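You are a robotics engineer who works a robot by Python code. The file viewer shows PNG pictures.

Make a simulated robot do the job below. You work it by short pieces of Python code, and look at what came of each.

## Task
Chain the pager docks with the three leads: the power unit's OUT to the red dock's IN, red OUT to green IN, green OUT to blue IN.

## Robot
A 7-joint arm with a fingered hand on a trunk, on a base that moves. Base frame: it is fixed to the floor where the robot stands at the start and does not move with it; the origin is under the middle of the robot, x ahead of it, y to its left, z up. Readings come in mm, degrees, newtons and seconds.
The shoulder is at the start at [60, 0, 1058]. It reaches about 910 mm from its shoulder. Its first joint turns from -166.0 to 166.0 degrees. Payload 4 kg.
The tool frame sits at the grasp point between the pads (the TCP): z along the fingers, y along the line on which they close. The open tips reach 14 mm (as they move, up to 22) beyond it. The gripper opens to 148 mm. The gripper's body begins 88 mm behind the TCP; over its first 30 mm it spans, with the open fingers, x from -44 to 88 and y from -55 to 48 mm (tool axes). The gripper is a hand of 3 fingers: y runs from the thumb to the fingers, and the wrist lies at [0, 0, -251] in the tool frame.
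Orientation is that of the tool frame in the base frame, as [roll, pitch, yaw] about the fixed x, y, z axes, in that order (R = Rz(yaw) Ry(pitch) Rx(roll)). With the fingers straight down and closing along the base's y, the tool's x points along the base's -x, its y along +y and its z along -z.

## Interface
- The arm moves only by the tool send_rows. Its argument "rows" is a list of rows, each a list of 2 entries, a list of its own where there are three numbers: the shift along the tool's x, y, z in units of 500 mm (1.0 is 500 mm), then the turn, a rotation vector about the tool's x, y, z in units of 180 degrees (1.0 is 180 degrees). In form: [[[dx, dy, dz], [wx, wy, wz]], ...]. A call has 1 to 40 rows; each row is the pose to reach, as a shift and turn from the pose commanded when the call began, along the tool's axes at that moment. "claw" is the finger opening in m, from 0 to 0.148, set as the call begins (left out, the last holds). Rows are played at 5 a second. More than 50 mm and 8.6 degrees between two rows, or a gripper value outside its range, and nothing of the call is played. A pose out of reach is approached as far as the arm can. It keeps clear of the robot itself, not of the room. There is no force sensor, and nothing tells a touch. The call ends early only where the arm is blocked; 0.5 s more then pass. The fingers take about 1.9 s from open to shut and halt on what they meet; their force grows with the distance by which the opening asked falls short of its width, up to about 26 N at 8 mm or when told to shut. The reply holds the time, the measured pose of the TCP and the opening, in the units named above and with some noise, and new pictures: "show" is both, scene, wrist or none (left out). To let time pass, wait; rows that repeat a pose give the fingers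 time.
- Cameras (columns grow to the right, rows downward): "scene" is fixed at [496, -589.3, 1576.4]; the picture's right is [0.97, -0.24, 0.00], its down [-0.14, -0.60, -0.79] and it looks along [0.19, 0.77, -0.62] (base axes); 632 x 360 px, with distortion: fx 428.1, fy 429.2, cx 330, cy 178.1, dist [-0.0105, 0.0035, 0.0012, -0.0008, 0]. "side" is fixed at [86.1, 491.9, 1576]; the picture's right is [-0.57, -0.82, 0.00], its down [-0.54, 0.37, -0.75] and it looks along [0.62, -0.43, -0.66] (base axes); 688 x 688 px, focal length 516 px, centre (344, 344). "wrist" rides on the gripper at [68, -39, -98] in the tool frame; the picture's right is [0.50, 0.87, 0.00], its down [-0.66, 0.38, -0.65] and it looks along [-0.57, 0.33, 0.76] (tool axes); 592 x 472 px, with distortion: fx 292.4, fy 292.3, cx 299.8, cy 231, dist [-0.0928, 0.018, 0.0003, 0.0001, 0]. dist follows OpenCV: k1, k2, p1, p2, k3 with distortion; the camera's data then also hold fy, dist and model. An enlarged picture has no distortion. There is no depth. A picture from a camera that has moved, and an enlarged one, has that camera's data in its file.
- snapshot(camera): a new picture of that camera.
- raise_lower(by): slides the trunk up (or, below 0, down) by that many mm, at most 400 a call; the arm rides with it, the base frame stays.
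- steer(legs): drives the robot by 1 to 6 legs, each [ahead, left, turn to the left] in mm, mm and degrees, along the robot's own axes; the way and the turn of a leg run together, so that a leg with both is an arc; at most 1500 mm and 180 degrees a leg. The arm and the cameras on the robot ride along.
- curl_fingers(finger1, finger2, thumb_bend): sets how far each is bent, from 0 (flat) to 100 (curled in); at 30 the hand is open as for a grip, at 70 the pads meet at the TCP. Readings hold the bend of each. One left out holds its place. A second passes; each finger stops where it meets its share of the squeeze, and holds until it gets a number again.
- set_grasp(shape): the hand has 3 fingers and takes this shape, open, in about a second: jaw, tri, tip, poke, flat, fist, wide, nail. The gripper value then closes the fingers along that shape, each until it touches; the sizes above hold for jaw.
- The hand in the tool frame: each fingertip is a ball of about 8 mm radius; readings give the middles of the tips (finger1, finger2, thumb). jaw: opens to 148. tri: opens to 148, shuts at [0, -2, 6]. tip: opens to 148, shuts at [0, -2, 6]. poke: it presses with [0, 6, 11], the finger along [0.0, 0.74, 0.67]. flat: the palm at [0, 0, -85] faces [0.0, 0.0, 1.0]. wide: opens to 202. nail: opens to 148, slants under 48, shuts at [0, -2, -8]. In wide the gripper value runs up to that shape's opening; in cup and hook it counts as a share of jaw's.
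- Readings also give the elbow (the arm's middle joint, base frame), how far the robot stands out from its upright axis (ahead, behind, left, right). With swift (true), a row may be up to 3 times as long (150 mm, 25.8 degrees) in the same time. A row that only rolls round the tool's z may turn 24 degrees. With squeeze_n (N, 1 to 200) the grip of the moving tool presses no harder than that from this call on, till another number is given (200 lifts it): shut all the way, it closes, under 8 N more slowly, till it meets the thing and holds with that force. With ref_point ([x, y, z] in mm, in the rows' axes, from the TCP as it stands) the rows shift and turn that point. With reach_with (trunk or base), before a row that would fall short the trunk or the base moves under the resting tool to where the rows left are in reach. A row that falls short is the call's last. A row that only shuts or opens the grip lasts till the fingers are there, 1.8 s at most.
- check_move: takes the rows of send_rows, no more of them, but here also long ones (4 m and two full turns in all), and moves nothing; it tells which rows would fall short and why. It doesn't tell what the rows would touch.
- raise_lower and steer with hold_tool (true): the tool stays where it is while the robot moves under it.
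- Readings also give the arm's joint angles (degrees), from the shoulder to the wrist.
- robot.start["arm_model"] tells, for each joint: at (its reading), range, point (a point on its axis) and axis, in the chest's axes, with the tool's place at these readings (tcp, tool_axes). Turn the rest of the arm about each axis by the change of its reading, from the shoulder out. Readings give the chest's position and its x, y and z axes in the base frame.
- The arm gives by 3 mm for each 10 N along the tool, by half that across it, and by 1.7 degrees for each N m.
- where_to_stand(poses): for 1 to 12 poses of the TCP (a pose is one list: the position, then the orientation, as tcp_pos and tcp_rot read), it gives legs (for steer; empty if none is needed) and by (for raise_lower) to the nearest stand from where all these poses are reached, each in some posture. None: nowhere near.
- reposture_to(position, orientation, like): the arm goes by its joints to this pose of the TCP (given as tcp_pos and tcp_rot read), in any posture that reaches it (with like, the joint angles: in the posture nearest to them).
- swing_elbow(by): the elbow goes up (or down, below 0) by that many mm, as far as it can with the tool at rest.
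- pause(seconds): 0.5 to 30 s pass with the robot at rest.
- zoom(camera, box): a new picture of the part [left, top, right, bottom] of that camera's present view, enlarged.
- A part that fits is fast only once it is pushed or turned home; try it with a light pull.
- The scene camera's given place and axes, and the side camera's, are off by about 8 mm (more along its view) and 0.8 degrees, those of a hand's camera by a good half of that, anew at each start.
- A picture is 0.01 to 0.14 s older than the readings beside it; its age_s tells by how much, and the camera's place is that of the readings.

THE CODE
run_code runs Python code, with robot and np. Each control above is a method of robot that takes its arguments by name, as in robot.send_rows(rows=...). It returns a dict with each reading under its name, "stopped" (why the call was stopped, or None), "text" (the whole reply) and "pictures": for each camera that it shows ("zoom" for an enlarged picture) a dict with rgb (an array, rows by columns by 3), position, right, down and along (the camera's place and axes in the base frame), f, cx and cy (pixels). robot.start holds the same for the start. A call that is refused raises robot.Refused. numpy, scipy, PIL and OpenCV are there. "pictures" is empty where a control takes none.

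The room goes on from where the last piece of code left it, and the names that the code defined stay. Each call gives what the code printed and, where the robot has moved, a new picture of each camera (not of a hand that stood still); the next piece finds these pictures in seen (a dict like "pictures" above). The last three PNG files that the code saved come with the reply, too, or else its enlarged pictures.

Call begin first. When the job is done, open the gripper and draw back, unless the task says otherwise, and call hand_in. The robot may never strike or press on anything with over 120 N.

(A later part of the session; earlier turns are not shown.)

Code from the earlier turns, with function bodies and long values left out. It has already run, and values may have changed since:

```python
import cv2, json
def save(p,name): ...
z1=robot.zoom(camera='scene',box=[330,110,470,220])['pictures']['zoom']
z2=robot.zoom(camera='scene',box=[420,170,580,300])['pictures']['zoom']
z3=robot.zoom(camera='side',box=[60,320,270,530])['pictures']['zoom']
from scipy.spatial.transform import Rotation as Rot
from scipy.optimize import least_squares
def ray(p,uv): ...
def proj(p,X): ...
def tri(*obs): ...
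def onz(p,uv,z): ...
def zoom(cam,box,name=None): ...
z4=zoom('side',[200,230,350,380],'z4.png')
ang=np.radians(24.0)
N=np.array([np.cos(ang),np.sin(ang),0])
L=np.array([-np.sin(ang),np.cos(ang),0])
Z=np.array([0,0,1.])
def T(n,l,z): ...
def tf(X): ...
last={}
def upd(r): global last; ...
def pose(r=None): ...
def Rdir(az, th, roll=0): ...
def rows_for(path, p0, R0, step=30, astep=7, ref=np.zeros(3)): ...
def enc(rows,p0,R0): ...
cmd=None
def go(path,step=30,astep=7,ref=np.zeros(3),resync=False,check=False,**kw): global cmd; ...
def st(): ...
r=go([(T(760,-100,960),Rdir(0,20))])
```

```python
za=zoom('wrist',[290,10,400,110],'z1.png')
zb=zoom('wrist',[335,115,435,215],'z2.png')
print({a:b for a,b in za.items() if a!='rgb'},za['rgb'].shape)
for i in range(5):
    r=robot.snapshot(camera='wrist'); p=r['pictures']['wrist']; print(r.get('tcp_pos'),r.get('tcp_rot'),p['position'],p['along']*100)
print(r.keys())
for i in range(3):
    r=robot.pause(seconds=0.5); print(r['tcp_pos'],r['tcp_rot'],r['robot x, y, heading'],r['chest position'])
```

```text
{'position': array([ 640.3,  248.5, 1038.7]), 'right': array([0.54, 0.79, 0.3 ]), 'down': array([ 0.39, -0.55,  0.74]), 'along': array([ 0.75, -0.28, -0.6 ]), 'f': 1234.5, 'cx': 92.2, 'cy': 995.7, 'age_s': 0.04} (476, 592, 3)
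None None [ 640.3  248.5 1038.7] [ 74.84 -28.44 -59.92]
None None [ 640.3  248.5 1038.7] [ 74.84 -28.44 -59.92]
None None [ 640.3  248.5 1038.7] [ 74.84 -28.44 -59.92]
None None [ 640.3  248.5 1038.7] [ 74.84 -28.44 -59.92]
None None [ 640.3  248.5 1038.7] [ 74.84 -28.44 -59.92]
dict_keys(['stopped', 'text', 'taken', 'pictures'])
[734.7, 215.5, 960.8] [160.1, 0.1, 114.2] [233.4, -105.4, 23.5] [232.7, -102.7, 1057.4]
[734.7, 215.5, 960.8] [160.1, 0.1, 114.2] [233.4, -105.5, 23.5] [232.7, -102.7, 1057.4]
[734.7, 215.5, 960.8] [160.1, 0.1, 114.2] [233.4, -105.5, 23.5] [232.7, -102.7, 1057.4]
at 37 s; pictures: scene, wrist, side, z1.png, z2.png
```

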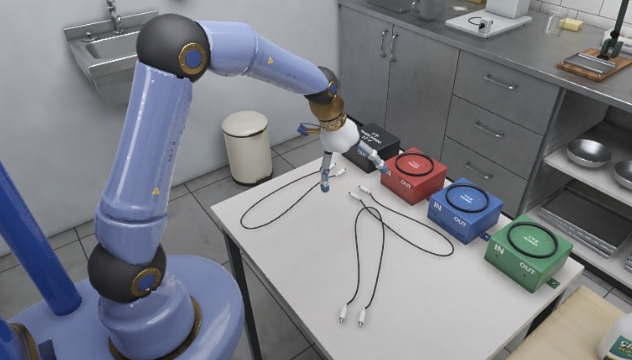

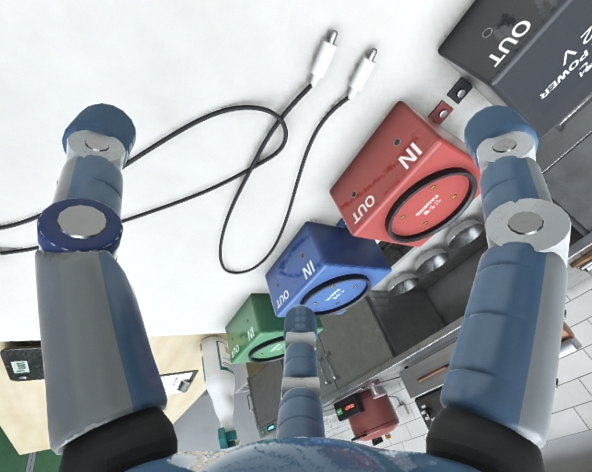

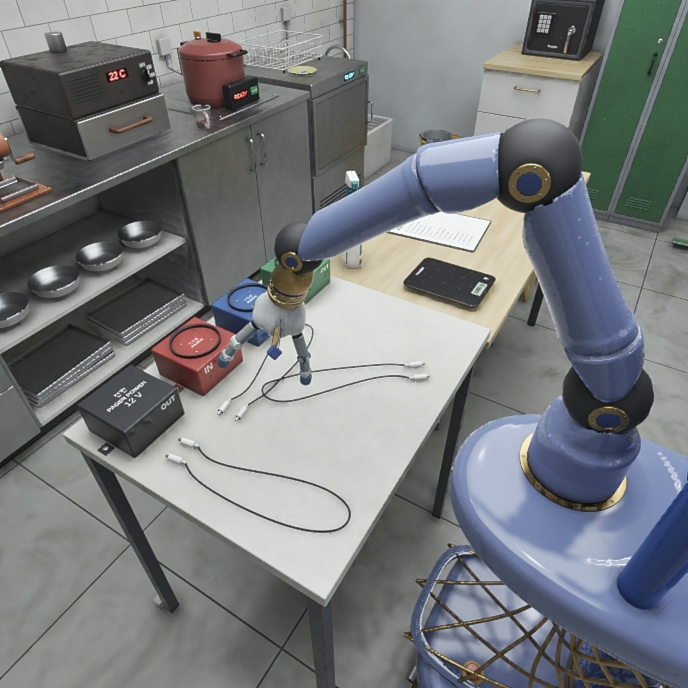

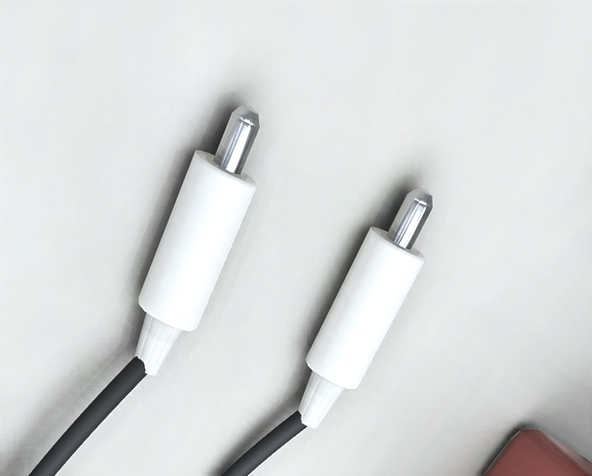

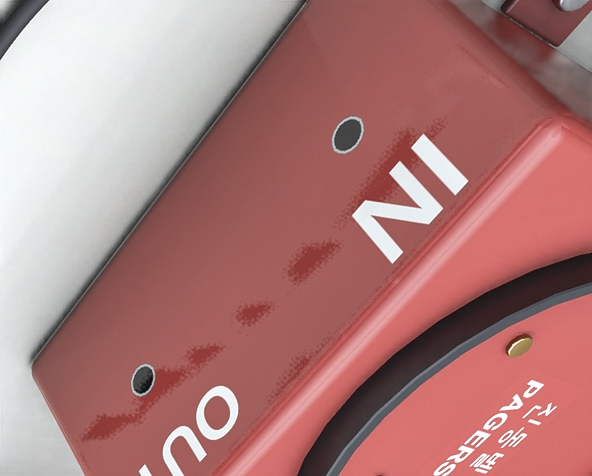

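```python
J={'Po':[825.2,392.1,833],'Ri':[870.1,290.9,833],'Ro':[898.4,226.4,833],'Bi':[943.5,125.6,833],'Bo':[972.3,61.7,833],'Gi':[1017,-39.5,833],'Go':[1046.4,-103.7,833]}
J={k:np.array(v,float) for k,v in J.items()}
DEL={'wrist':np.zeros(6),'scene':np.zeros(6),'side':np.zeros(6)}
SZ={'wrist':(592,472),'scene':(632,360),'side':(688,688)}
def fix(p,cam,d=None):
    d=DEL[cam] if d is None else d
    C=np.stack([p['right'],p['down'],p['along']],1)
    U,_,Vt=np.linalg.svd(C);C=U@Vt
    q=dict(p); q['position']=np.array(p['position'])+C@d[:3]
    C2=C@Rot.from_rotvec(np.radians(d[3:])).as_matrix()
    q['right'],q['down'],q['along']=C2.T
    return q
def snap(cam): return robot.snapshot(camera=cam)['pictures'][cam]
def zat(cam,X,half,full=None,name=None):
    full=full or snap(cam); f=fix(full,cam)
    if (np.array(X)-f['position'])@f['along']<20: return None
    u,v=proj(f,X); W,H=SZ[cam]
    if not(4<u<W-4 and 4<v<H-4): return None
    hw=half*W/max(W,H)*1.0; hh=half*H/max(W,H)
    u=np.clip(u,hw,W-hw); v=np.clip(v,hh,H-hh)
    return zoom(cam,[u-hw,v-hh,u+hw,v+hh],name)
def rect(p,X,a,b,half=15,res=0.1):
    n=int(half/res); g=np.arange(-n,n+1)*res
    A,B=np.meshgrid(g,g)
    P=np.array(X)+A[...,None]*a+B[...,None]*b
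    uv=proj(p,P.reshape(-1,3)).reshape(A.shape+(2,)).astype(np.float32)-0.5
    return cv2.remap(p['rgb'],uv[...,0],uv[...,1],cv2.INTER_CUBIC),g
def find_ring(p,X,half=15,res=0.1,r0=3.4):
    im,g=rect(p,X,-L,-Z,half,res)
    w=im.astype(np.float32).min(2)
    k=int(5.2/res); t=np.arange(-k,k+1)*res; rr=np.hypot(*np.meshgrid(t,t))
    tp=np.exp(-(rr-r0)**2/(2*0.4**2)).astype(np.float32)
    c=cv2.matchTemplate(w,tp,cv2.TM_CCOEFF_NORMED)
    iy,ix=np.unravel_index(c.argmax(),c.shape)
    Y=np.array(X)-L*g[ix+k]-Z*g[iy+k]
    im=im.copy(); cv2.circle(im,(ix+k,iy+k),int(r0/res),(0,255,0),1)
    return Y,float(c.max()),im
def mosaic(ims,nc=7,s=180):
    ims=[cv2.resize(i,(s,s)) for i in ims]
    while len(ims)%nc: ims.append(np.zeros((s,s,3),np.uint8))
    return np.vstack([np.hstack(ims[i:i+nc]) for i in range(0,len(ims),nc)])
OBS=[]
def strip(p): return {a:b for a,b in p.items() if a!='rgb'}
def see_jacks(cam,keys=None,half=15,thr=0.45,add=True):
    full=snap(cam); ims=[]
    for k in keys or J:
        z=zat(cam,J[k],{'wrist':50,'scene':53,'side':58}[cam],full)
        if z is None: continue
        zf=fix(z,cam); Y,c,im=find_ring(zf,J[k],half)
        cv2.putText(im,f'{k} {c:.2f}',(5,25),0,0.9,(255,255,0),2); ims.append(im)
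        if c>thr and add: OBS.append((cam,k,strip(z),proj(zf,Y)))
        print(cam,k,round(c,2),tf(Y-J[k]),end=' | ')
    print(); return ims
ims=see_jacks('wrist')+see_jacks('scene')+see_jacks('side')
save(mosaic(ims),'m.png')
```

```text
wrist Po 0.68 [-0.   2.4 -0.6] | wrist Ri 0.61 [ 0.   0.6 -0.7] | wrist Ro 0.55 [-0.  -0.4 -0.4] | wrist Bi 0.65 [-0.  -2.3 -0.9] | wrist Bo 0.66 [-0.  -4.  -1.3] | wrist Gi 0.57 [ 0.  -5.2 -1.4] | wrist Go 0.44 [ 0.  -7.5 -2.1] | 
scene Po 0.92 [ 0.  -6.1  9. ] | scene Ri 0.79 [-0.  -4.7  8.9] | scene Ro 0.79 [ 0.  -4.3  9.1] | scene Bi 0.79 [ 0.  -3.3  8.9] | scene Bo 0.8 [-0.  -3.   8.4] | scene Gi 0.7 [-0.  -2.3  8.6] | scene Go 0.69 [-0.  -1.6  7.7] | 
side Po 0.27 [0.  2.1 9.3] | side Ri 0.56 [ 0.  -3.7 -9.8] | side Ro 0.25 [-0.   9.3 -7.7] | side Bi 0.28 [ 0.   1.4 -2.6] | side Bo 0.24 [-0.   3.5 -7.4] | side Gi 0.42 [-0.  -5.3 -8.4] | side Go 0.68 [-0.  -6.  -8.8] |
at 37 s; pictures: m.png
```

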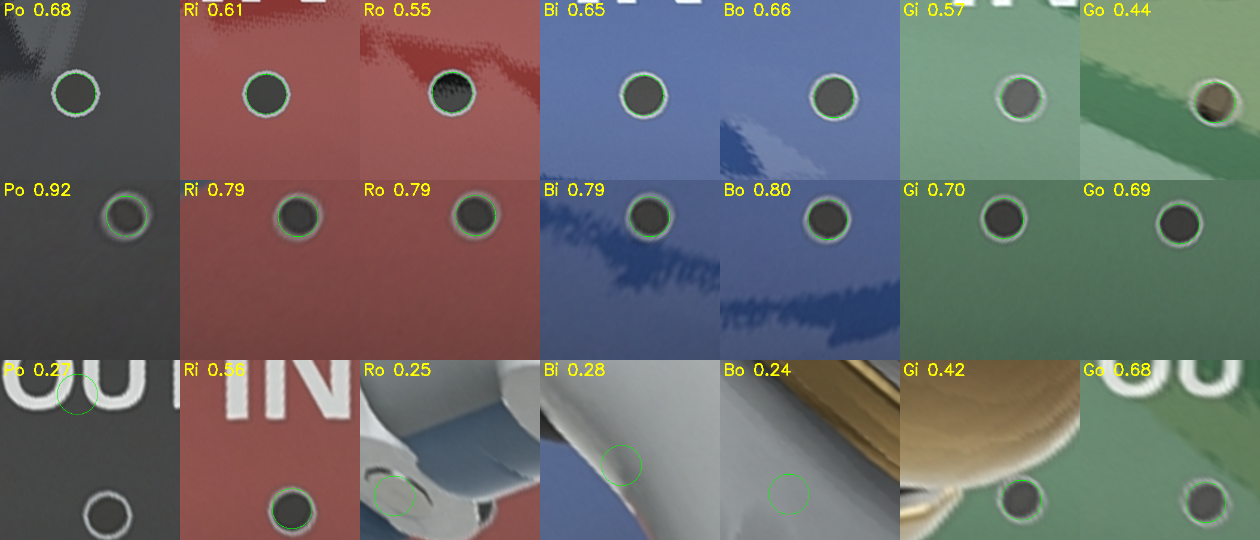

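```python
find_ring.__defaults__=(15,0.1,3.7)
PINS={}
for nm,pa,A,pb,B in [('R',z1,[(361,157),(400,181),(362,199),(325,176)],z3,[(443,41),(493,63),(445,103),(393,79)]),
   ('B',z2,[(229,54),(259,82),(228,101),(189,75)],z4,[(225,279),(293,305),(238,349),(169,322)]),
   ('G',z2,[(395,166),(444,197),(413,222),(363,189)],z4,[(429,121),(493,142),(448,179),(382,157)])]:
    for i,a in enumerate(A):
        X,e=tri((pa,a),(pb,B[(i-1)%4])); PINS[nm+str(i)]=X; print(nm,i,tf(X),e)
def find_pin(p,X,half=18,res=0.1):
    im,g=rect(p,X,-L,-N,half,res)
    f=im.astype(np.float32)
    y=np.minimum(f[...,0],f[...,1])-f[...,2]
    y=y*(f[...,0]>f[...,1])
    k=int(4.5/res); t=np.arange(-k,k+1)*res; rr=np.hypot(*np.meshgrid(t,t))
    tp=(1/(1+np.exp((rr-2.6)/0.2))).astype(np.float32)
    c=cv2.matchTemplate(y,tp,cv2.TM_CCOEFF_NORMED); c2=cv2.matchTemplate(y,tp,cv2.TM_CCOEFF)
    iy,ix=np.unravel_index(c2.argmax(),c.shape)
    Y=np.array(X)-L*g[ix+k]-N*g[iy+k]
    im=im.copy(); cv2.circle(im,(ix+k,iy+k),int(3/res),(0,255,0),1)
    return Y,float(c[iy,ix]),im
def see_pins(cam,thr=0.7):
    full=snap(cam); ims=[]
    for k in PINS:
        z=zat(cam,PINS[k],{'wrist':50,'scene':53,'side':58}[cam],full)
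        if z is None: continue
        zf=fix(z,cam); Y,c,im=find_pin(zf,PINS[k])
        cv2.putText(im,f'{k} {c:.2f}',(5,25),0,0.9,(255,255,0),2); ims.append(im)
        if c>thr: OBS.append((cam,k,strip(z),proj(zf,Y)))
    return ims
OBS=[]
r=go([(T(640,-230,1000),Rdir(-60,10))]); st(); upd(robot.pause(seconds=0.5))
ims=see_jacks('wrist',half=20)+see_jacks('scene',half=20)+see_jacks('side',half=20)
ims+=see_pins('wrist')+see_pins('scene')+see_pins('side')
save(mosaic(ims,10,130),'m.png')
```

```text
R 0 [1001.84 -101.03  870.12] [6.0, 6.0]
R 1 [1001.92 -146.    870.07] [6.2, 6.2]
R 2 [ 956.65 -144.94  871.59] [5.8, 5.8]
R 3 [ 957.31 -101.43  869.9 ] [5.8, 5.8]
B 0 [1007.14 -285.7   870.05] [9.4, 9.4]
B 1 [1001.46 -326.54  870.38] [5.7, 5.7]
B 2 [ 956.93 -326.21  871.06] [6.0, 6.0]
B 3 [ 956.86 -282.06  871.51] [6.1, 6.1]
G 0 [1002.3  -463.33  870.49] [5.9, 5.9]
G 1 [1002.21 -507.8   870.37] [5.8, 5.8]
G 2 [ 957.84 -507.58  870.58] [5.4, 5.4]
G 3 [ 956.87 -462.65  871.49] [5.7, 5.7]
tcp(n,l,z) [ 638.6  -230.14  999.1 ] err [-1.4  -0.14 -0.9 ] [ 0.15 -0.26 -0.2 ] q [-16.8, 9.5, -18.7, 112.4, -6.6, 53.3, 61.9] trunk [-493.0, 97.0]
wrist Bo 0.73 [-0.  -4.5 -6.2] | wrist Gi 0.8 [-0.  -7.7 -6.2] | wrist Go 0.71 [  0.  -10.8  -7.1] | 
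scene Po 0.19 [ 0.  -0.9  4.3] | scene Ri 0.91 [-0.  -4.7  8.9] | scene Ro 0.92 [ 0.  -4.3  9.2] | scene Bi 0.88 [ 0.  -3.3  8.9] | scene Bo 0.89 [ 0.  -2.9  8.4] | scene Gi 0.85 [-0.  -2.3  8.6] | scene Go 0.85 [-0.  -1.6  7.7] | 
side Po 0.95 [  0.  -3. -11.] | side Ri 0.94 [  0.   -3.7 -10.3] | side Ro 0.94 [-0.  -3.8 -9.5] | side Bi 0.93 [ 0.  -4.6 -9.2] | side Bo 0.9 [ 0.  -5.4 -9.1] | side Gi 0.31 [ -0.  -10.7  14.8] | side Go 0.4 [ 0.  -6.6 13.4] |
at 39 s; pictures: scene, wrist, side, m.png
```

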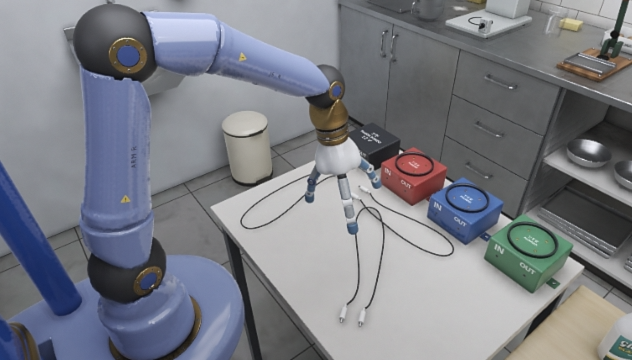

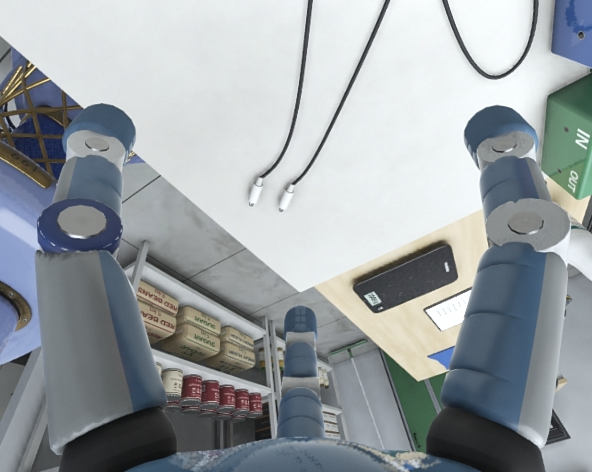

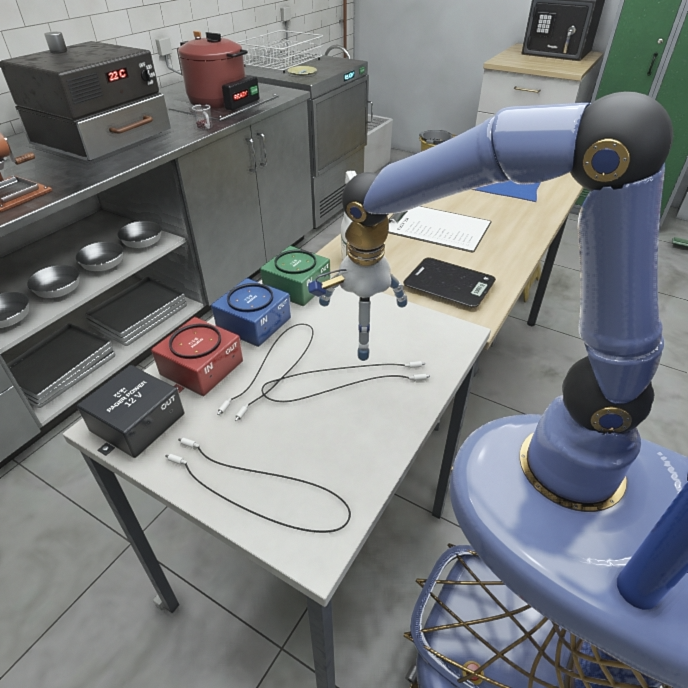

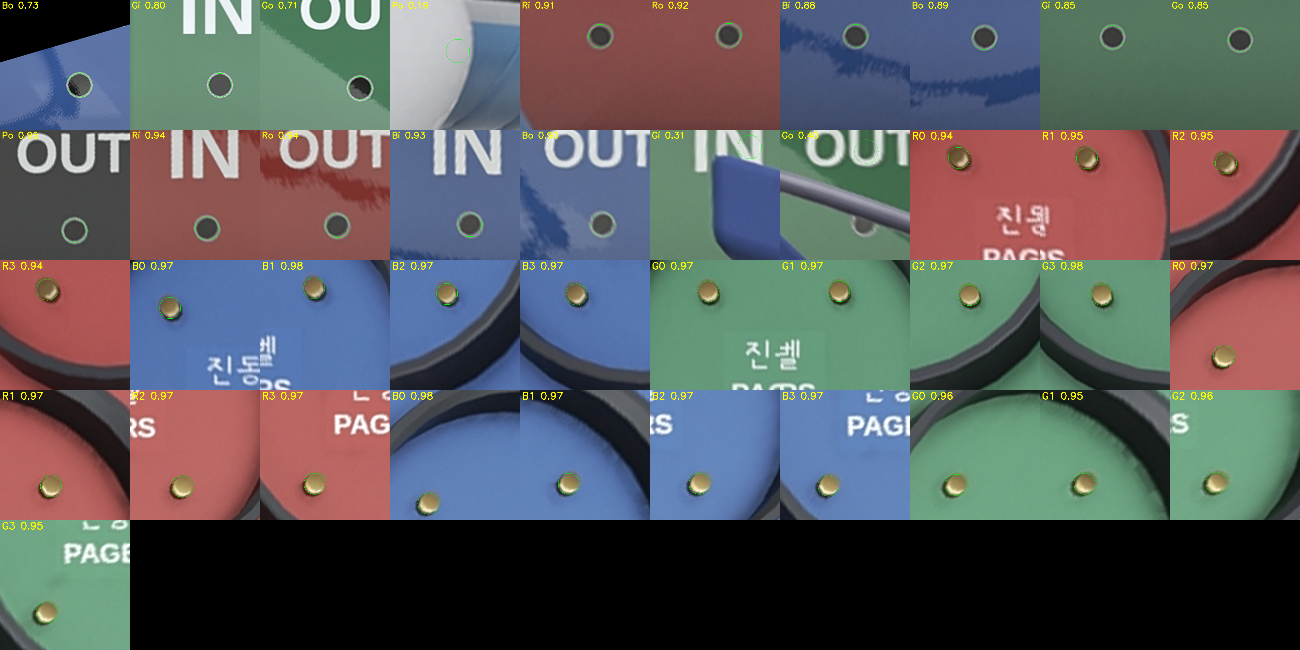

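```python
import io,contextlib
allims=[]
for (n,l,z,az,th) in [(800,-380,980,0,20),(800,-420,960,60,10),(800,-400,990,120,0),(800,-200,960,60,0),(820,-150,1000,110,-15),(800,-30,950,60,10),(780,30,930,10,25),(850,-100,1020,20,0)]:
    r=go([(T(n,l,z),Rdir(az,th))]); upd(robot.pause(seconds=0.6)); st()
    with contextlib.redirect_stdout(io.StringIO()):
        allims+=see_jacks('wrist',half=18,thr=0.6)+see_pins('wrist',thr=0.85)
        if az==110: see_jacks('side',half=20,thr=0.75); see_jacks('scene',half=20,thr=0.75)
save(mosaic(allims,14,95),'m.png'); print(len(OBS))
```

```text
tcp(n,l,z) [ 799.57 -379.75  980.1 ] err [-0.43  0.25  0.1 ] [ 0.1 -0.1 -0.4] q [19.3, 32.3, -2.6, 83.4, 12.0, 46.2, -28.4] trunk [-493.0, 97.0]
tcp(n,l,z) [ 798.53 -420.44  959.6 ] err [-1.47 -0.44 -0.4 ] [-0.04  0.14  0.  ] q [30.2, 51.2, 10.1, 51.6, 2.1, 76.8, -84.9] trunk [-493.0, 97.0]
tcp(n,l,z) [ 797.74 -400.82  989.2 ] err [-2.26 -0.82 -0.8 ] [ 0.14 -0.04  0.1 ] q [27.0, 50.5, 16.9, 48.0, -12.9, 83.1, -135.1] trunk [-493.0, 97.0]
off by 3.3 0.2 t: 50.1
tcp_pos: [809.9, 142.6, 957.6]
tcp_rot: [180.0, 0.1, 173.8]
finger_gap: 147.8
shape: jaw
bend: [30.0, 30.0, 30.0]
fingertips: [[71.1, 41.0, 5.8], [-71.1, 40.8, 5.4], [0.0, -81.8, 5.6]]
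joint angles: [4.4, 41.6, 6.7, 68.5, -4.7, 70.0, -58.0]
elbow: [523.7, 6.3, 1285.0]
joints allow a turn about the tool's z of: [260.0, -130.0]
trunk travel left (down, up): [-493.0, 97.0]
robot x, y, heading
tcp(n,l,z) [ 797.71 -199.29  957.6 ] err [-2.29  0.71 -2.4 ] [ 0.  -0.  -0.1] q [4.5, 41.6, 6.8, 68.5, -4.7, 70.1, -58.2] trunk [-493.0, 97.0]
tcp(n,l,z) [ 818.77 -151.74  997.8 ] err [-1.23 -1.74 -2.2 ] [-0.09 -0.03 -0.1 ] q [-4.5, 42.3, 11.4, 62.1, -23.4, 75.3, -91.8] trunk [-493.0, 97.0]
tcp(n,l,z) [797.92 -31.14 949.9 ] err [-2.08 -1.14 -0.1 ] [-0.09  0.05 -0.1 ] q [-6.0, 40.8, 11.6, 72.8, -0.6, 60.1, -45.8] trunk [-493.0, 97.0]
tcp(n,l,z) [779.87  31.09 929.7 ] err [-0.13  1.09 -0.3 ] [ 0.12 -0.08 -0.1 ] q [-32.0, 31.9, -9.7, 95.9, -1.6, 28.1, 15.6] trunk [-493.0, 97.0]
off by 3.2 0.3 t: 60.4
tcp_pos: [814.2, 253.4, 1019.6]
tcp_rot: [-179.9, -0.3, 134.1]
finger_gap: 147.8
shape: jaw
bend: [30.0, 30.0, 30.0]
fingertips: [[71.1, 41.0, 5.8], [-71.1, 40.8, 5.4], [0.0, -81.8, 5.6]]
joint angles: [-9.3, 57.4, -2.5, 28.1, 2.4, 94.7, -12.4]
elbow: [542.0, 84.0, 1208.0]
joints allow a turn about the tool's z of: [190.0, -160.0]
trunk travel left (down, up): [-493.0, 97.0]
robot x, y, he
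tcp(n,l,z) [ 846.91  -99.36 1019.6 ] err [-3.09  0.64 -0.4 ] [0.06 0.13 0.  ] q [-9.4, 57.4, -2.6, 28.1, 2.3, 94.6, -12.4] trunk [-493.0, 97.0]
144
at 61 s; pictures: scene, wrist, side, m.png
```

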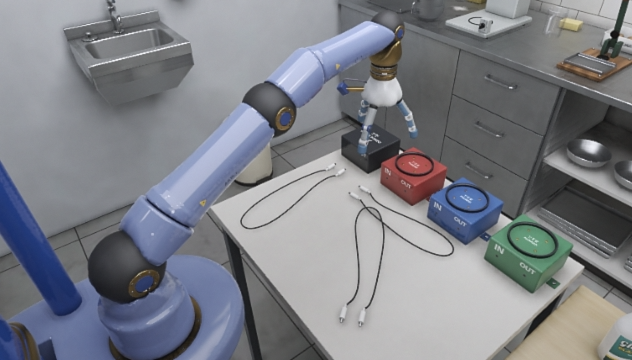

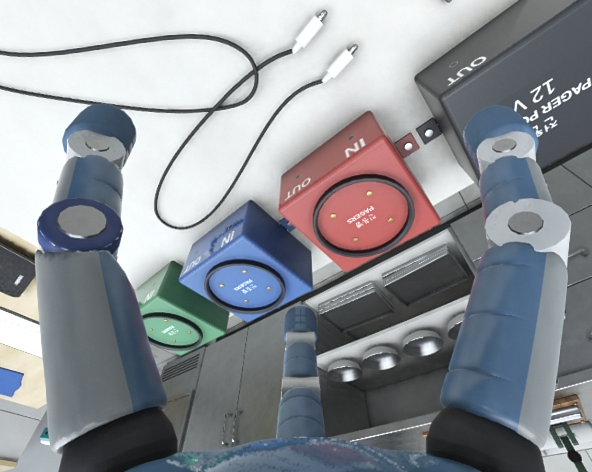

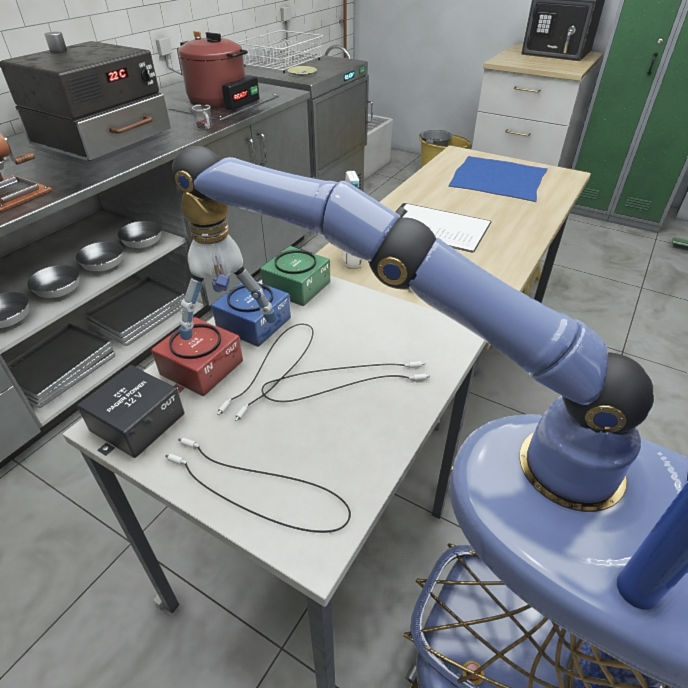

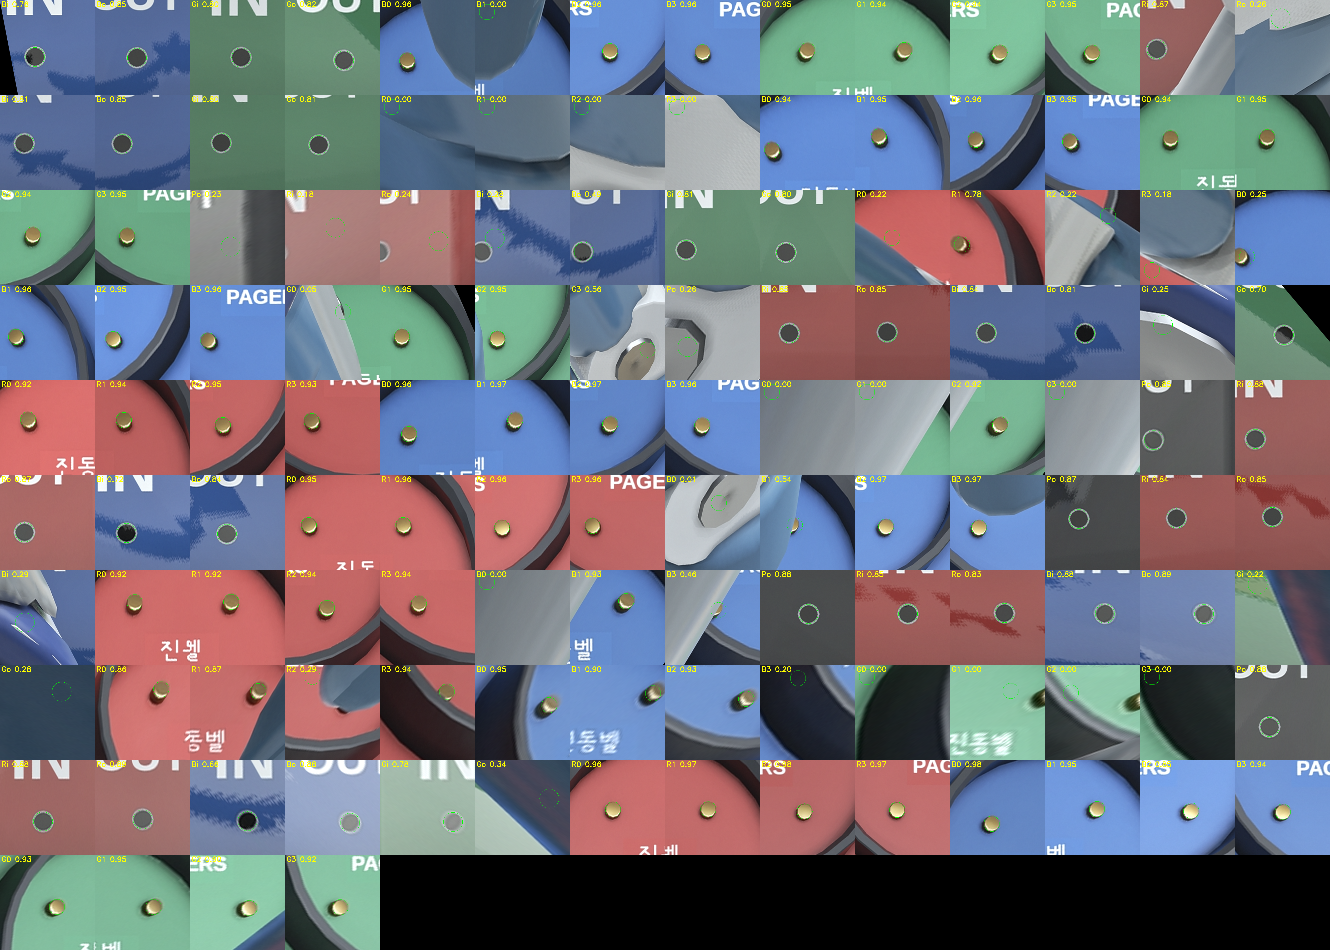

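```python
PTS={**J,**PINS}
def bundle(sp=0.5,sa=0.1,verbose=True):
    global DEL
    keys=list(PTS); cams=['wrist','scene','side']
    views=sorted({tuple(o[2]['position']) for o in OBS if o[0]=='wrist'})
    pre=[]
    for cam,k,p,uv in OBS:
        C=np.stack([p['right'],p['down'],p['along']],1);U,_,Vt=np.linalg.svd(C);C=U@Vt
        x=np.array([(uv[0]-p['cx'])/p['f'],(uv[1]-p['cy'])/p['f'],1.]);x/=np.linalg.norm(x)
        pre.append((cams.index(cam),keys.index(k),np.array(p['position']),C,x,views.index(tuple(p['position'])) if cam=='wrist' else len(views),0.15 if k in J else 0.35))
    ci,ki,P,C,x,vi,sg=[np.array(a) for a in zip(*pre)]
    def res(v,raw=False):
        D=v[:18].reshape(3,6);X=v[18:18+3*len(keys)].reshape(-1,3);V=np.vstack([v[18+3*len(keys):].reshape(-1,6),np.zeros(6)])
        d=D[ci]+V[vi]
        o=P+np.einsum('nij,nj->ni',C,d[:,:3]); w=np.einsum('nij,nj->ni',C,Rot.from_rotvec(np.radians(d[:,3:])).apply(x))
        e=X[ki]-o; e=e-w*(e*w).sum(1)[:,None]
        if raw: return e,V
        return np.concatenate([(e/sg[:,None]).ravel(),(D/np.array([[4,4,4,.5,.5,.5],[8,8,10,.8,.8,.8],[8,8,10,.8,.8,.8]])).ravel(),(V[:-1]/np.array([sp]*3+[sa]*3)).ravel()])
    v0=np.concatenate([DEL[c] for c in cams]+[PTS[k] for k in keys]+[np.zeros(6*len(views))])
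    s=least_squares(res,v0,loss='soft_l1',f_scale=2)
    e,V=res(s.x,True)
    sd=np.sqrt(np.diag(np.linalg.inv(s.jac.T@s.jac)))
    for i,c in enumerate(cams):
        DEL[c]=s.x[6*i:6*i+6]; print(c,DEL[c],sd[6*i:6*i+6],'rms',np.sqrt((e[ci==i]**2).sum(1).mean()).round(2))
    for i,k in enumerate(keys):
        PTS[k]=s.x[18+3*i:21+3*i]
        (J if k in J else PINS)[k]=PTS[k]
        if verbose and k in J: print(k,tf(PTS[k]),sd[18+3*i:21+3*i])
    print(V[:-1])
bundle()
for k in PINS: print(k,tf(PINS[k]))
```

```text
wrist [ 0.02 -3.4  -2.01 -0.1   0.04  0.12] [0.45 0.91 1.2  0.07 0.07 0.08] rms 0.08
scene [-2.94  1.95  4.49  0.03 -0.41  0.19] [2.68 3.5  1.93 0.15 0.13 0.13] rms 0.1
side [-2.86  3.95 -0.51  0.21  0.02  0.5 ] [2.49 2.66 2.27 0.11 0.12 0.12] rms 0.07
Po [906.42  26.66 836.84] [0.58 0.48 1.42]
Ri [906.16 -83.27 836.87] [0.49 0.39 1.43]
Ro [ 906.08 -153.27  836.77] [0.46 0.36 1.43]
Bi [ 905.93 -263.19  836.69] [0.44 0.36 1.44]
Bo [ 905.95 -333.18  836.59] [0.47 0.38 1.46]
Gi [ 905.76 -443.12  836.47] [0.54 0.46 1.49]
Go [ 905.76 -513.15  836.29] [0.62 0.53 1.51]
[[ 0.09 -0.42 -0.21 -0.   -0.04  0.  ]
 [-0.16 -0.14 -0.09  0.03 -0.02  0.03]
 [-0.12 -0.13 -0.26  0.04 -0.01  0.  ]
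 [ 0.05  0.12  0.19 -0.    0.02 -0.03]
 [-0.55 -0.    0.65  0.05  0.   -0.02]
 [ 0.1   0.13 -0.43 -0.01  0.01 -0.  ]
 [ 0.28 -0.01  0.82 -0.01  0.04  0.  ]
 [ 0.04  0.1  -0.24 -0.03 -0.   -0.  ]
 [ 0.21  0.27 -0.22 -0.08  0.    0.03]]
R0 [993.52 -96.37 875.09]
R1 [ 993.45 -140.36  874.99]
R2 [ 949.43 -140.35  875.02]
R3 [949.43 -96.35 875.1 ]
B0 [ 993.27 -276.31  874.77]
B1 [ 993.31 -320.31  874.68]
B2 [ 949.29 -320.3   874.72]
B3 [ 949.33 -276.28  874.76]
G0 [ 993.16 -456.29  874.66]
G1 [ 993.09 -500.27  874.56]
G2 [ 949.06 -500.19  874.62]
G3 [ 949.05 -456.24  874.72]
at 61 s; pictures: none, as the robot has not moved
```

```python
F=fix
for nm,a,b,c in [('Bfar tip',(424,192),(520,308),(182,248)),('Bnear tip',(249,110),(578,328),(151,270)),('Bfar tail',(310,420),(560,261),(218,269)),('Bnear tail',(147,366),(615,279),(187,292))]:
    X,e=tri((F(za,'wrist'),a),(F(z3,'side'),b),(F(z1,'scene'),c)); print(nm,tf(X),e)
def ortho(p,cam,z,n0,n1,l0,l1,res=1.0):
    nn=np.arange(n1,n0,-res); ll=np.arange(l1,l0,-res); A,B=np.meshgrid(ll,nn)
    P=B[...,None]*N+A[...,None]*L+z*Z
    uv=proj(fix(p,cam),P.reshape(-1,3)).reshape(A.shape+(2,)).astype(np.float32)-0.5
    return cv2.remap(p['rgb'],uv[...,0],uv[...,1],cv2.INTER_CUBIC)
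def grid(im,n1,l1,res,step):
    im=im.copy(); H,W=im.shape[:2]
    for n in np.arange(np.floor(n1/step)*step,n1-H*res,-step):
        y=int(round((n1-n)/res)); cv2.line(im,(0,y),(8,y),(255,0,0),1); cv2.putText(im,'%d'%n,(10,y+4),0,0.4,(200,0,0),1)
        for l in np.arange(np.floor(l1/step)*step,l1-W*res,-step): cv2.circle(im,(int(round((l1-l)/res)),y),1,(255,0,0),-1)
    for l in np.arange(np.floor(l1/step)*step,l1-W*res,-step):
        x=int(round((l1-l)/res)); cv2.putText(im,'%d'%l,(x-12,H-5),0,0.4,(200,0,0),1)
    return im
r=go([(T(600,-250,1050),Rdir(0,20))]); st()
zz=zoom('side',[60,240,500,610]); zz2=zoom('scene',[200,110,590,360])
save(grid(ortho(zz,'side',801,460,960,-600,170,0.75),960,170,0.75,50),'o1.png')
save(grid(ortho(zz2,'scene',801,460,960,-600,170,0.75),960,170,0.75,50),'o2.png')
```

```text
Bfar tip [847.56 -32.05 804.66] [1.2, 0.9, 0.6]
Bnear tip [807.67 -37.96 804.11] [1.4, 1.0, 0.6]
Bfar tail [852.41 -74.42 805.81] [1.1, 1.1, 0.0]
Bnear tail [813.19 -80.22 805.12] [1.0, 0.4, 0.6]
tcp(n,l,z) [ 597.22 -249.59 1049.7 ] err [-2.78  0.41 -0.3 ] [ 0.1  0.1 -0.1] q [-0.3, -9.7, -10.8, 125.5, 3.1, 44.5, -12.8] trunk [-493.0, 97.0]
at 64 s; pictures: scene, wrist, side, o1.png, o2.png
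```

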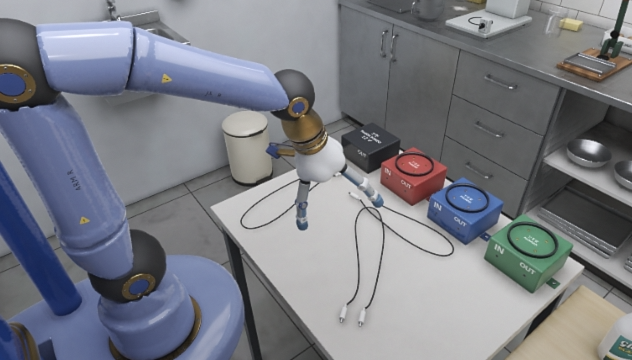

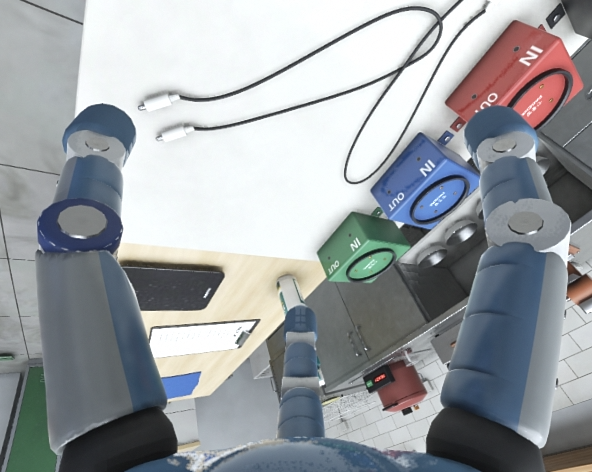

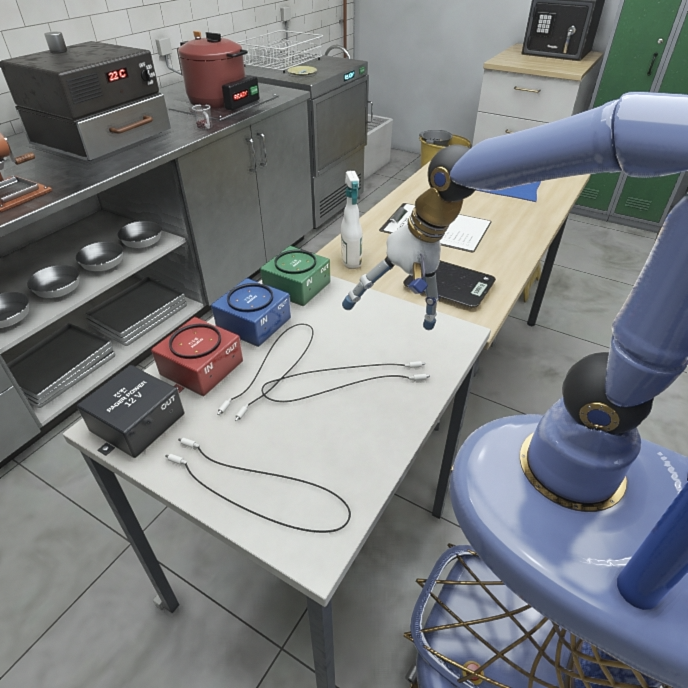

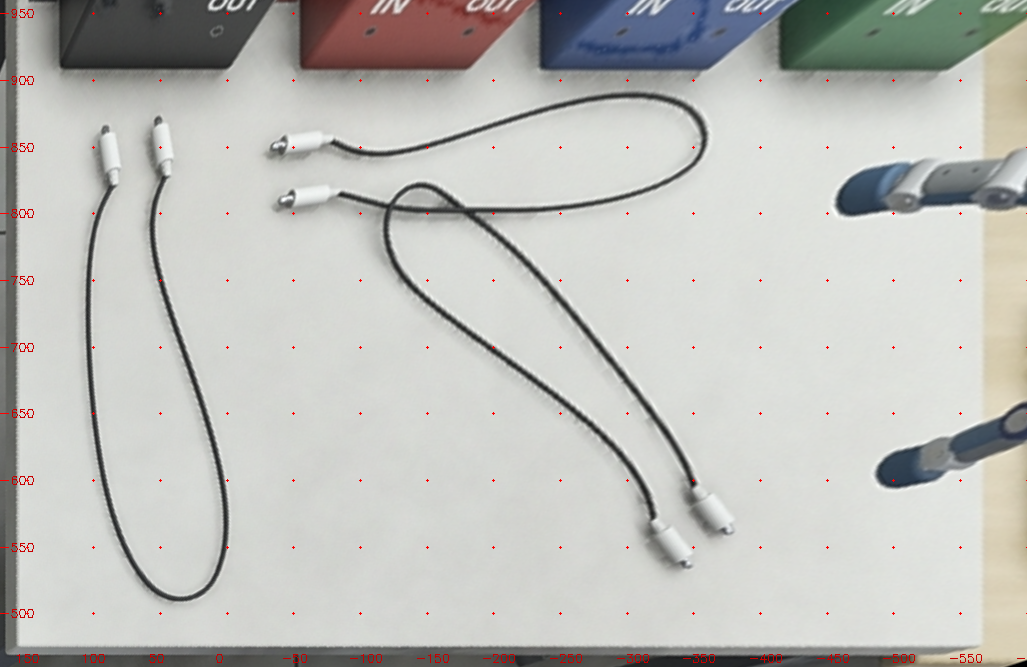

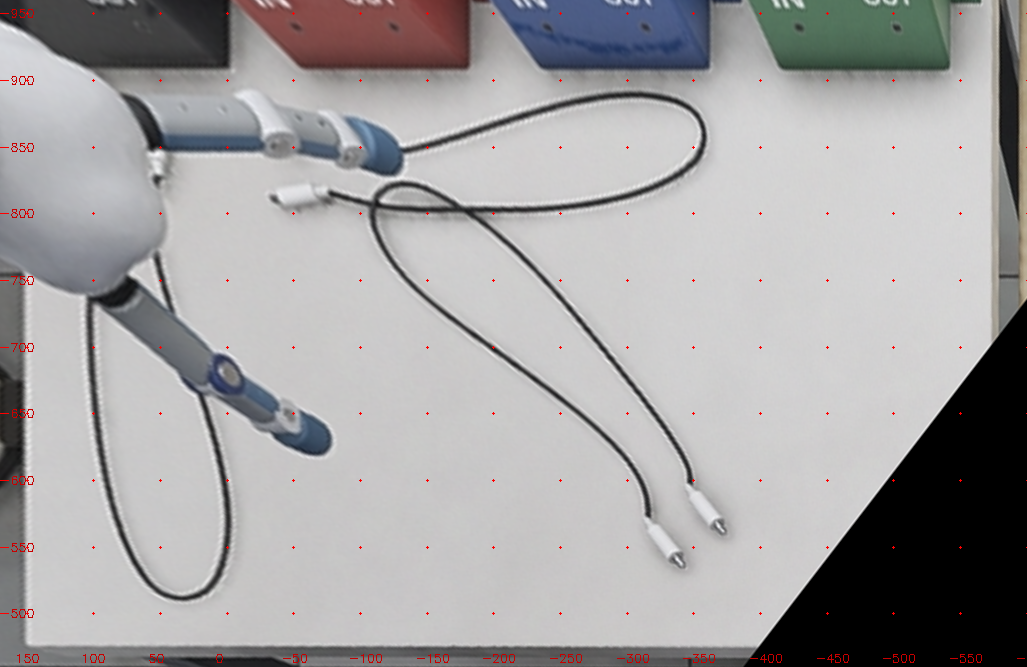

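```python
save(grid(ortho(za,'wrist',805,795,865,-90,-20,0.1),865,-20,0.1,5),'o1.png')
a=zat('side',T(570,-350,805),58); b=zat('scene',T(570,-350,805),53); c=zat('wrist',T(570,-350,805),50)
save(np.hstack([grid(ortho(p,cam,805,525,610,-385,-305,0.18),610,-305,0.18,10) for p,cam in [(a,'side'),(b,'scene'),(c,'wrist')]]),'o2.png')
```

```text
at 64 s; pictures: o1.png, o2.png
```

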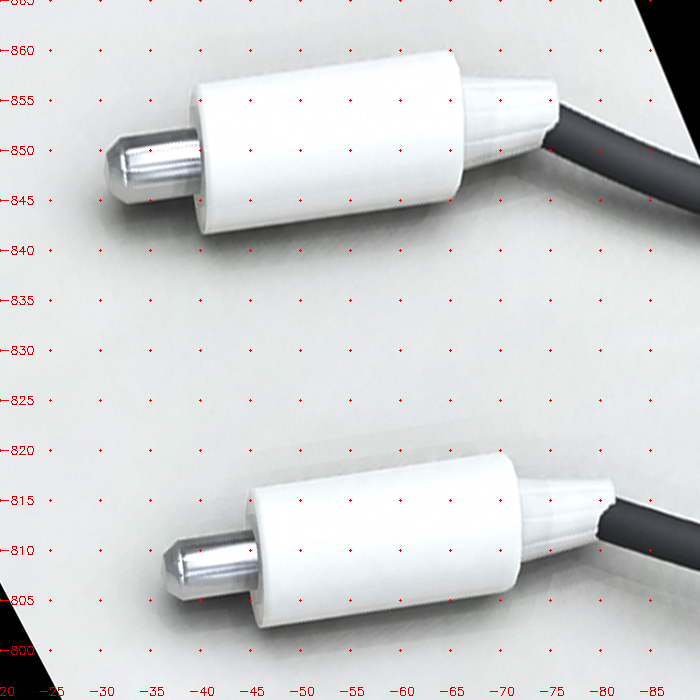

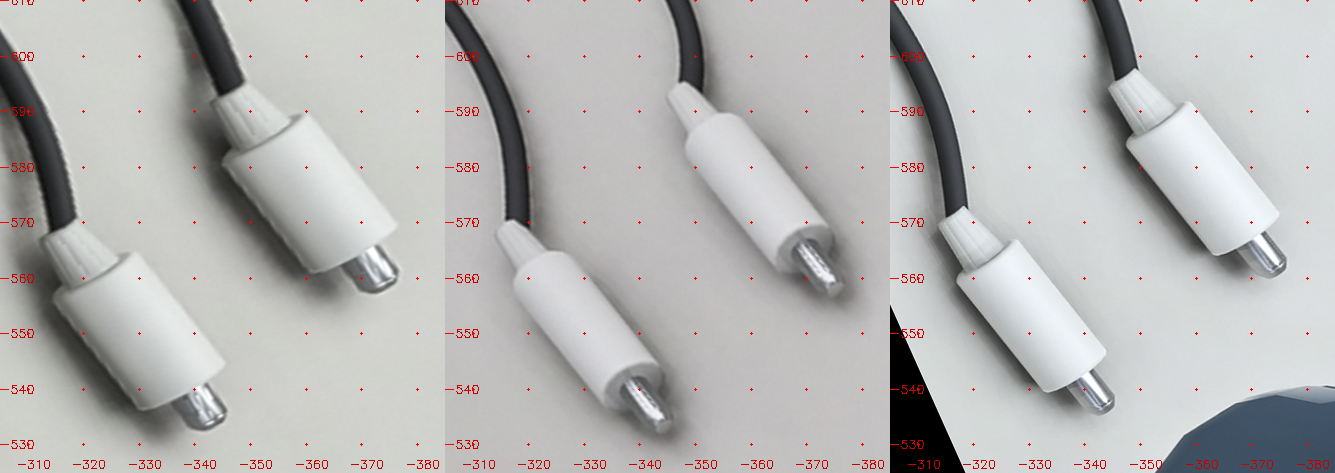

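```python
from scipy.ndimage import map_coordinates
RB,RP,LB,LP=6.0,2.75,26.0,9.5
def dvec(az,el):
    a,e=np.radians([az,el]); return np.cos(e)*(np.cos(a)*N+np.sin(a)*L)+np.sin(e)*Z
def angs(d): t=tf(d); return np.degrees(np.arctan2(t[1],t[0])),np.degrees(np.arcsin(t[2]/np.linalg.norm(t)))
def contour(o,tip,d,parts='all'):
    # returns 3D points and 3D tangents of visible edges
    v=o-(tip-d*20); al=v@d; u=v-d*al; D=np.linalg.norm(u); u/=D; w=np.cross(d,u)
    P=[];Tn=[];K=[]
    def side(s0,s1,r0,r1,n,k):
        for sg in (1,-1):
            for t in np.linspace(0,1,n):
                r=r0+(r1-r0)*t; c=r/D
                P.append(tip-d*(s0+(s1-s0)*t)+r*(u*c+sg*w*np.sqrt(1-c*c))); Tn.append(d); K.append(k)
    def circ(s,r,a0,a1,n,k):
        for a in np.radians(np.linspace(a0,a1,n)):
            P.append(tip-d*s+r*(u*np.cos(a)+w*np.sin(a))); Tn.append(-u*np.sin(a)+w*np.cos(a)); K.append(k)
    side(2,LP-0.5,RP,RP,8,0); side(LP+1,LP+LB-1,RB,RB,16,1); side(LP+LB+2,LP+LB+8,3.4,2.6,4,2)
    circ(LP,RB-0.1,-80,80,12,3); circ(LP+LB,RB-0.1,-80,80,12,4)
    if al>0: circ(LP,RB-0.1,100,260,12,3); circ(0,1.6,110,250,5,5)
    else: circ(LP+LB,RB-0.1,100,260,12,4); circ(0,1.6,-70,70,5,5)
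    P=np.array(P);Tn=np.array(Tn);K=np.array(K)
    vis=np.ones(len(P),bool)
    ts=np.arange(0.7,30,0.5)
    dirs=(o-P)/np.linalg.norm(o-P,axis=1)[:,None]
    Q=P[:,None]+dirs[:,None]*ts[None,:,None]-tip; s=-(Q@d); r=np.linalg.norm(Q+s[...,None]*d,axis=2)
    ins=((s>0.8)&(s<LP)&(r<RP-0.25))|((s>LP+.15)&(s<LP+LB-.15)&(r<RB-0.25))|((s>LP+LB)&(s<LP+LB+9)&(r<3))
    return P,Tn,K,~ins.any(1)
def fitplug(views,tip,d,zfix=None,ws=(2.5,1.5,1.0,0.6,0.4),masks=None,prior=None):
    # views: list of corrected zoom pictures
    G=[cv2.GaussianBlur(p['rgb'].astype(np.float32),(0,0),1.0) for p in views]
    x=np.array([*tf(tip),*angs(d)]); x0=x.copy()
    for wmm in ws:
      for it in range(2):
        data=[]
        for vi,(p,g) in enumerate(zip(views,G)):
            P,Tn,K,vis=contour(p['position'],T(*x[:3]),dvec(*x[3:]))
            uv=proj(p,P); t=proj(p,P+Tn*0.1)-uv; t/=np.linalg.norm(t,axis=1)[:,None]+1e-9; n=np.stack([t[:,1],-t[:,0]],1)
            sc=p['f']/((T(*x[:3])-p['position'])@p['along'])
            ss=np.linspace(-wmm*sc-1,wmm*sc+1,41); S=uv[:,None]+n[:,None]*ss[None,:,None]-0.5
            def smp(S): return np.stack([map_coordinates(g[...,c],[S[...,1],S[...,0]],order=1,mode='nearest') for c in range(3)],-1)
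            gr=np.linalg.norm(smp(S+n[:,None]*0.7)-smp(S-n[:,None]*0.7),axis=2)
            gw=gr*np.exp(-0.5*(ss/ss[-1])**2)
            j=gw.argmax(1); m=gr[np.arange(len(j)),j]
            ok=vis&(j>0)&(j<40)&(m>4)
            if masks and masks[vi] is not None: ok&=masks[vi](P,K)
            data.append((p,uv+n*ss[j][:,None],n,ok*np.minimum(m/15,1)**0.5*min(1.5,(sc/4)**0.5),sc))
        def res(x):
            out=[]
            for p,tg,n,wt,sc in data:
                P=contour_fast(p['position'],T(*x[:3]),dvec(*x[3:]))
                if len(P)!=len(tg): P=P[:len(tg)]
                out.append(((proj(p,P)-tg)*n).sum(1)/sc*wt)
            out.append((x-x0)*np.array([.02,.02,.02,.01,.01]))
            if zfix is not None: out.append(np.array([(x[2]-zfix)*3,x[4]*1.5]))
            return np.concatenate(out)
        x=least_squares(res,x,loss='cauchy',f_scale=max(0.15,wmm/4),max_nfev=8,diff_step=None).x
    return T(*x[:3]),dvec(*x[3:])
def contour_fast(o,tip,d):
    v=o-(tip-d*20); al=v@d; u=v-d*al; D=np.linalg.norm(u); u/=D; w=np.cross(d,u); out=[]
    def side(s0,s1,r0,r1,n):
        t=np.linspace(0,1,n)[:,None]; r=r0+(r1-r0)*t; c=r/D
        for sg in (1,-1): out.append(tip-d*(s0+(s1-s0)*t)+r*(u*c+sg*w*np.sqrt(1-c*c)))
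    def circ(s,r,a0,a1,n):
        a=np.radians(np.linspace(a0,a1,n))[:,None]; out.append(tip-d*s+r*(u*np.cos(a)+w*np.sin(a)))
    side(2,LP-0.5,RP,RP,8); side(LP+1,LP+LB-1,RB,RB,16); side(LP+LB+2,LP+LB+8,3.4,2.6,4)
    circ(LP,RB-0.1,-80,80,12); circ(LP+LB,RB-0.1,-80,80,12)
    if al>0: circ(LP,RB-0.1,100,260,12); circ(0,1.6,110,250,5)
    else: circ(LP+LB,RB-0.1,100,260,12); circ(0,1.6,-70,70,5)
    return np.vstack(out)
def crop(p,X,half,size=440):
    sc=p['f']/((X-p['position'])@p['along']); u,v=proj(p,X); k=size/(2*half*sc)
    M=np.array([[k,0,size/2-k*(u-0.5)-0.5],[0,k,size/2-k*(v-0.5)-0.5]])
    q=dict(p); q['rgb']=cv2.warpAffine(p['rgb'],M,(size,size),flags=cv2.INTER_CUBIC); q['f']=p['f']*k; q.pop('fy',None)
    q['cx']=size/2+k*(p['cx']-u); q['cy']=size/2+k*(p['cy']-v); return q
def overlay(views,tip,d,half=32,size=440,extra=None,ctr=None):
    out=[]
    for p in views:
        q=crop(p,tip-d*18 if ctr is None else ctr,half,size); im=q['rgb'].copy()
        P,Tn,K,vis=contour(p['position'],tip,d)
        for u,v in proj(q,P[vis]): cv2.circle(im,(int(u*16-8),int(v*16-8)),16,(255,0,0),-1,cv2.LINE_AA,4)
        if extra is not None:
            for u,v in np.atleast_2d(proj(q,extra)): cv2.circle(im,(int(u*16-8),int(v*16-8)),18,(0,255,0),-1,cv2.LINE_AA,4)
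        out.append(im)
    return np.hstack(out)
V=[fix(a,'side'),fix(b,'scene'),fix(c,'wrist')]
rowsim=[]
for t0 in [T(559,-375,805),T(534,-344,805)]:
    t,d=fitplug(V[:2],t0,dvec(-142,0)); print('fixed',tf(t),angs(d))
    t2,d2=fitplug(V[2:],t0+N*2,dvec(-142,0),zfix=tf(t)[2]); print('wrist',tf(t2),angs(d2))
    rowsim.append(overlay(V,t,d))
save(np.vstack(rowsim),'o1.png')
```

```text
fixed [ 557.92 -375.3   804.44] (np.float64(-141.3298027879357), np.float64(0.5832445489087824))
wrist [ 560.57 -375.25  804.44] (np.float64(-141.18175999910204), np.float64(-0.007084721165621406))
fixed [ 533.17 -344.44  804.33] (np.float64(-141.2977428425828), np.float64(0.3169633667251803))
wrist [ 535.86 -344.4   804.33] (np.float64(-141.17286946449622), np.float64(0.00507041105120133))
at 64 s; pictures: o1.png
```

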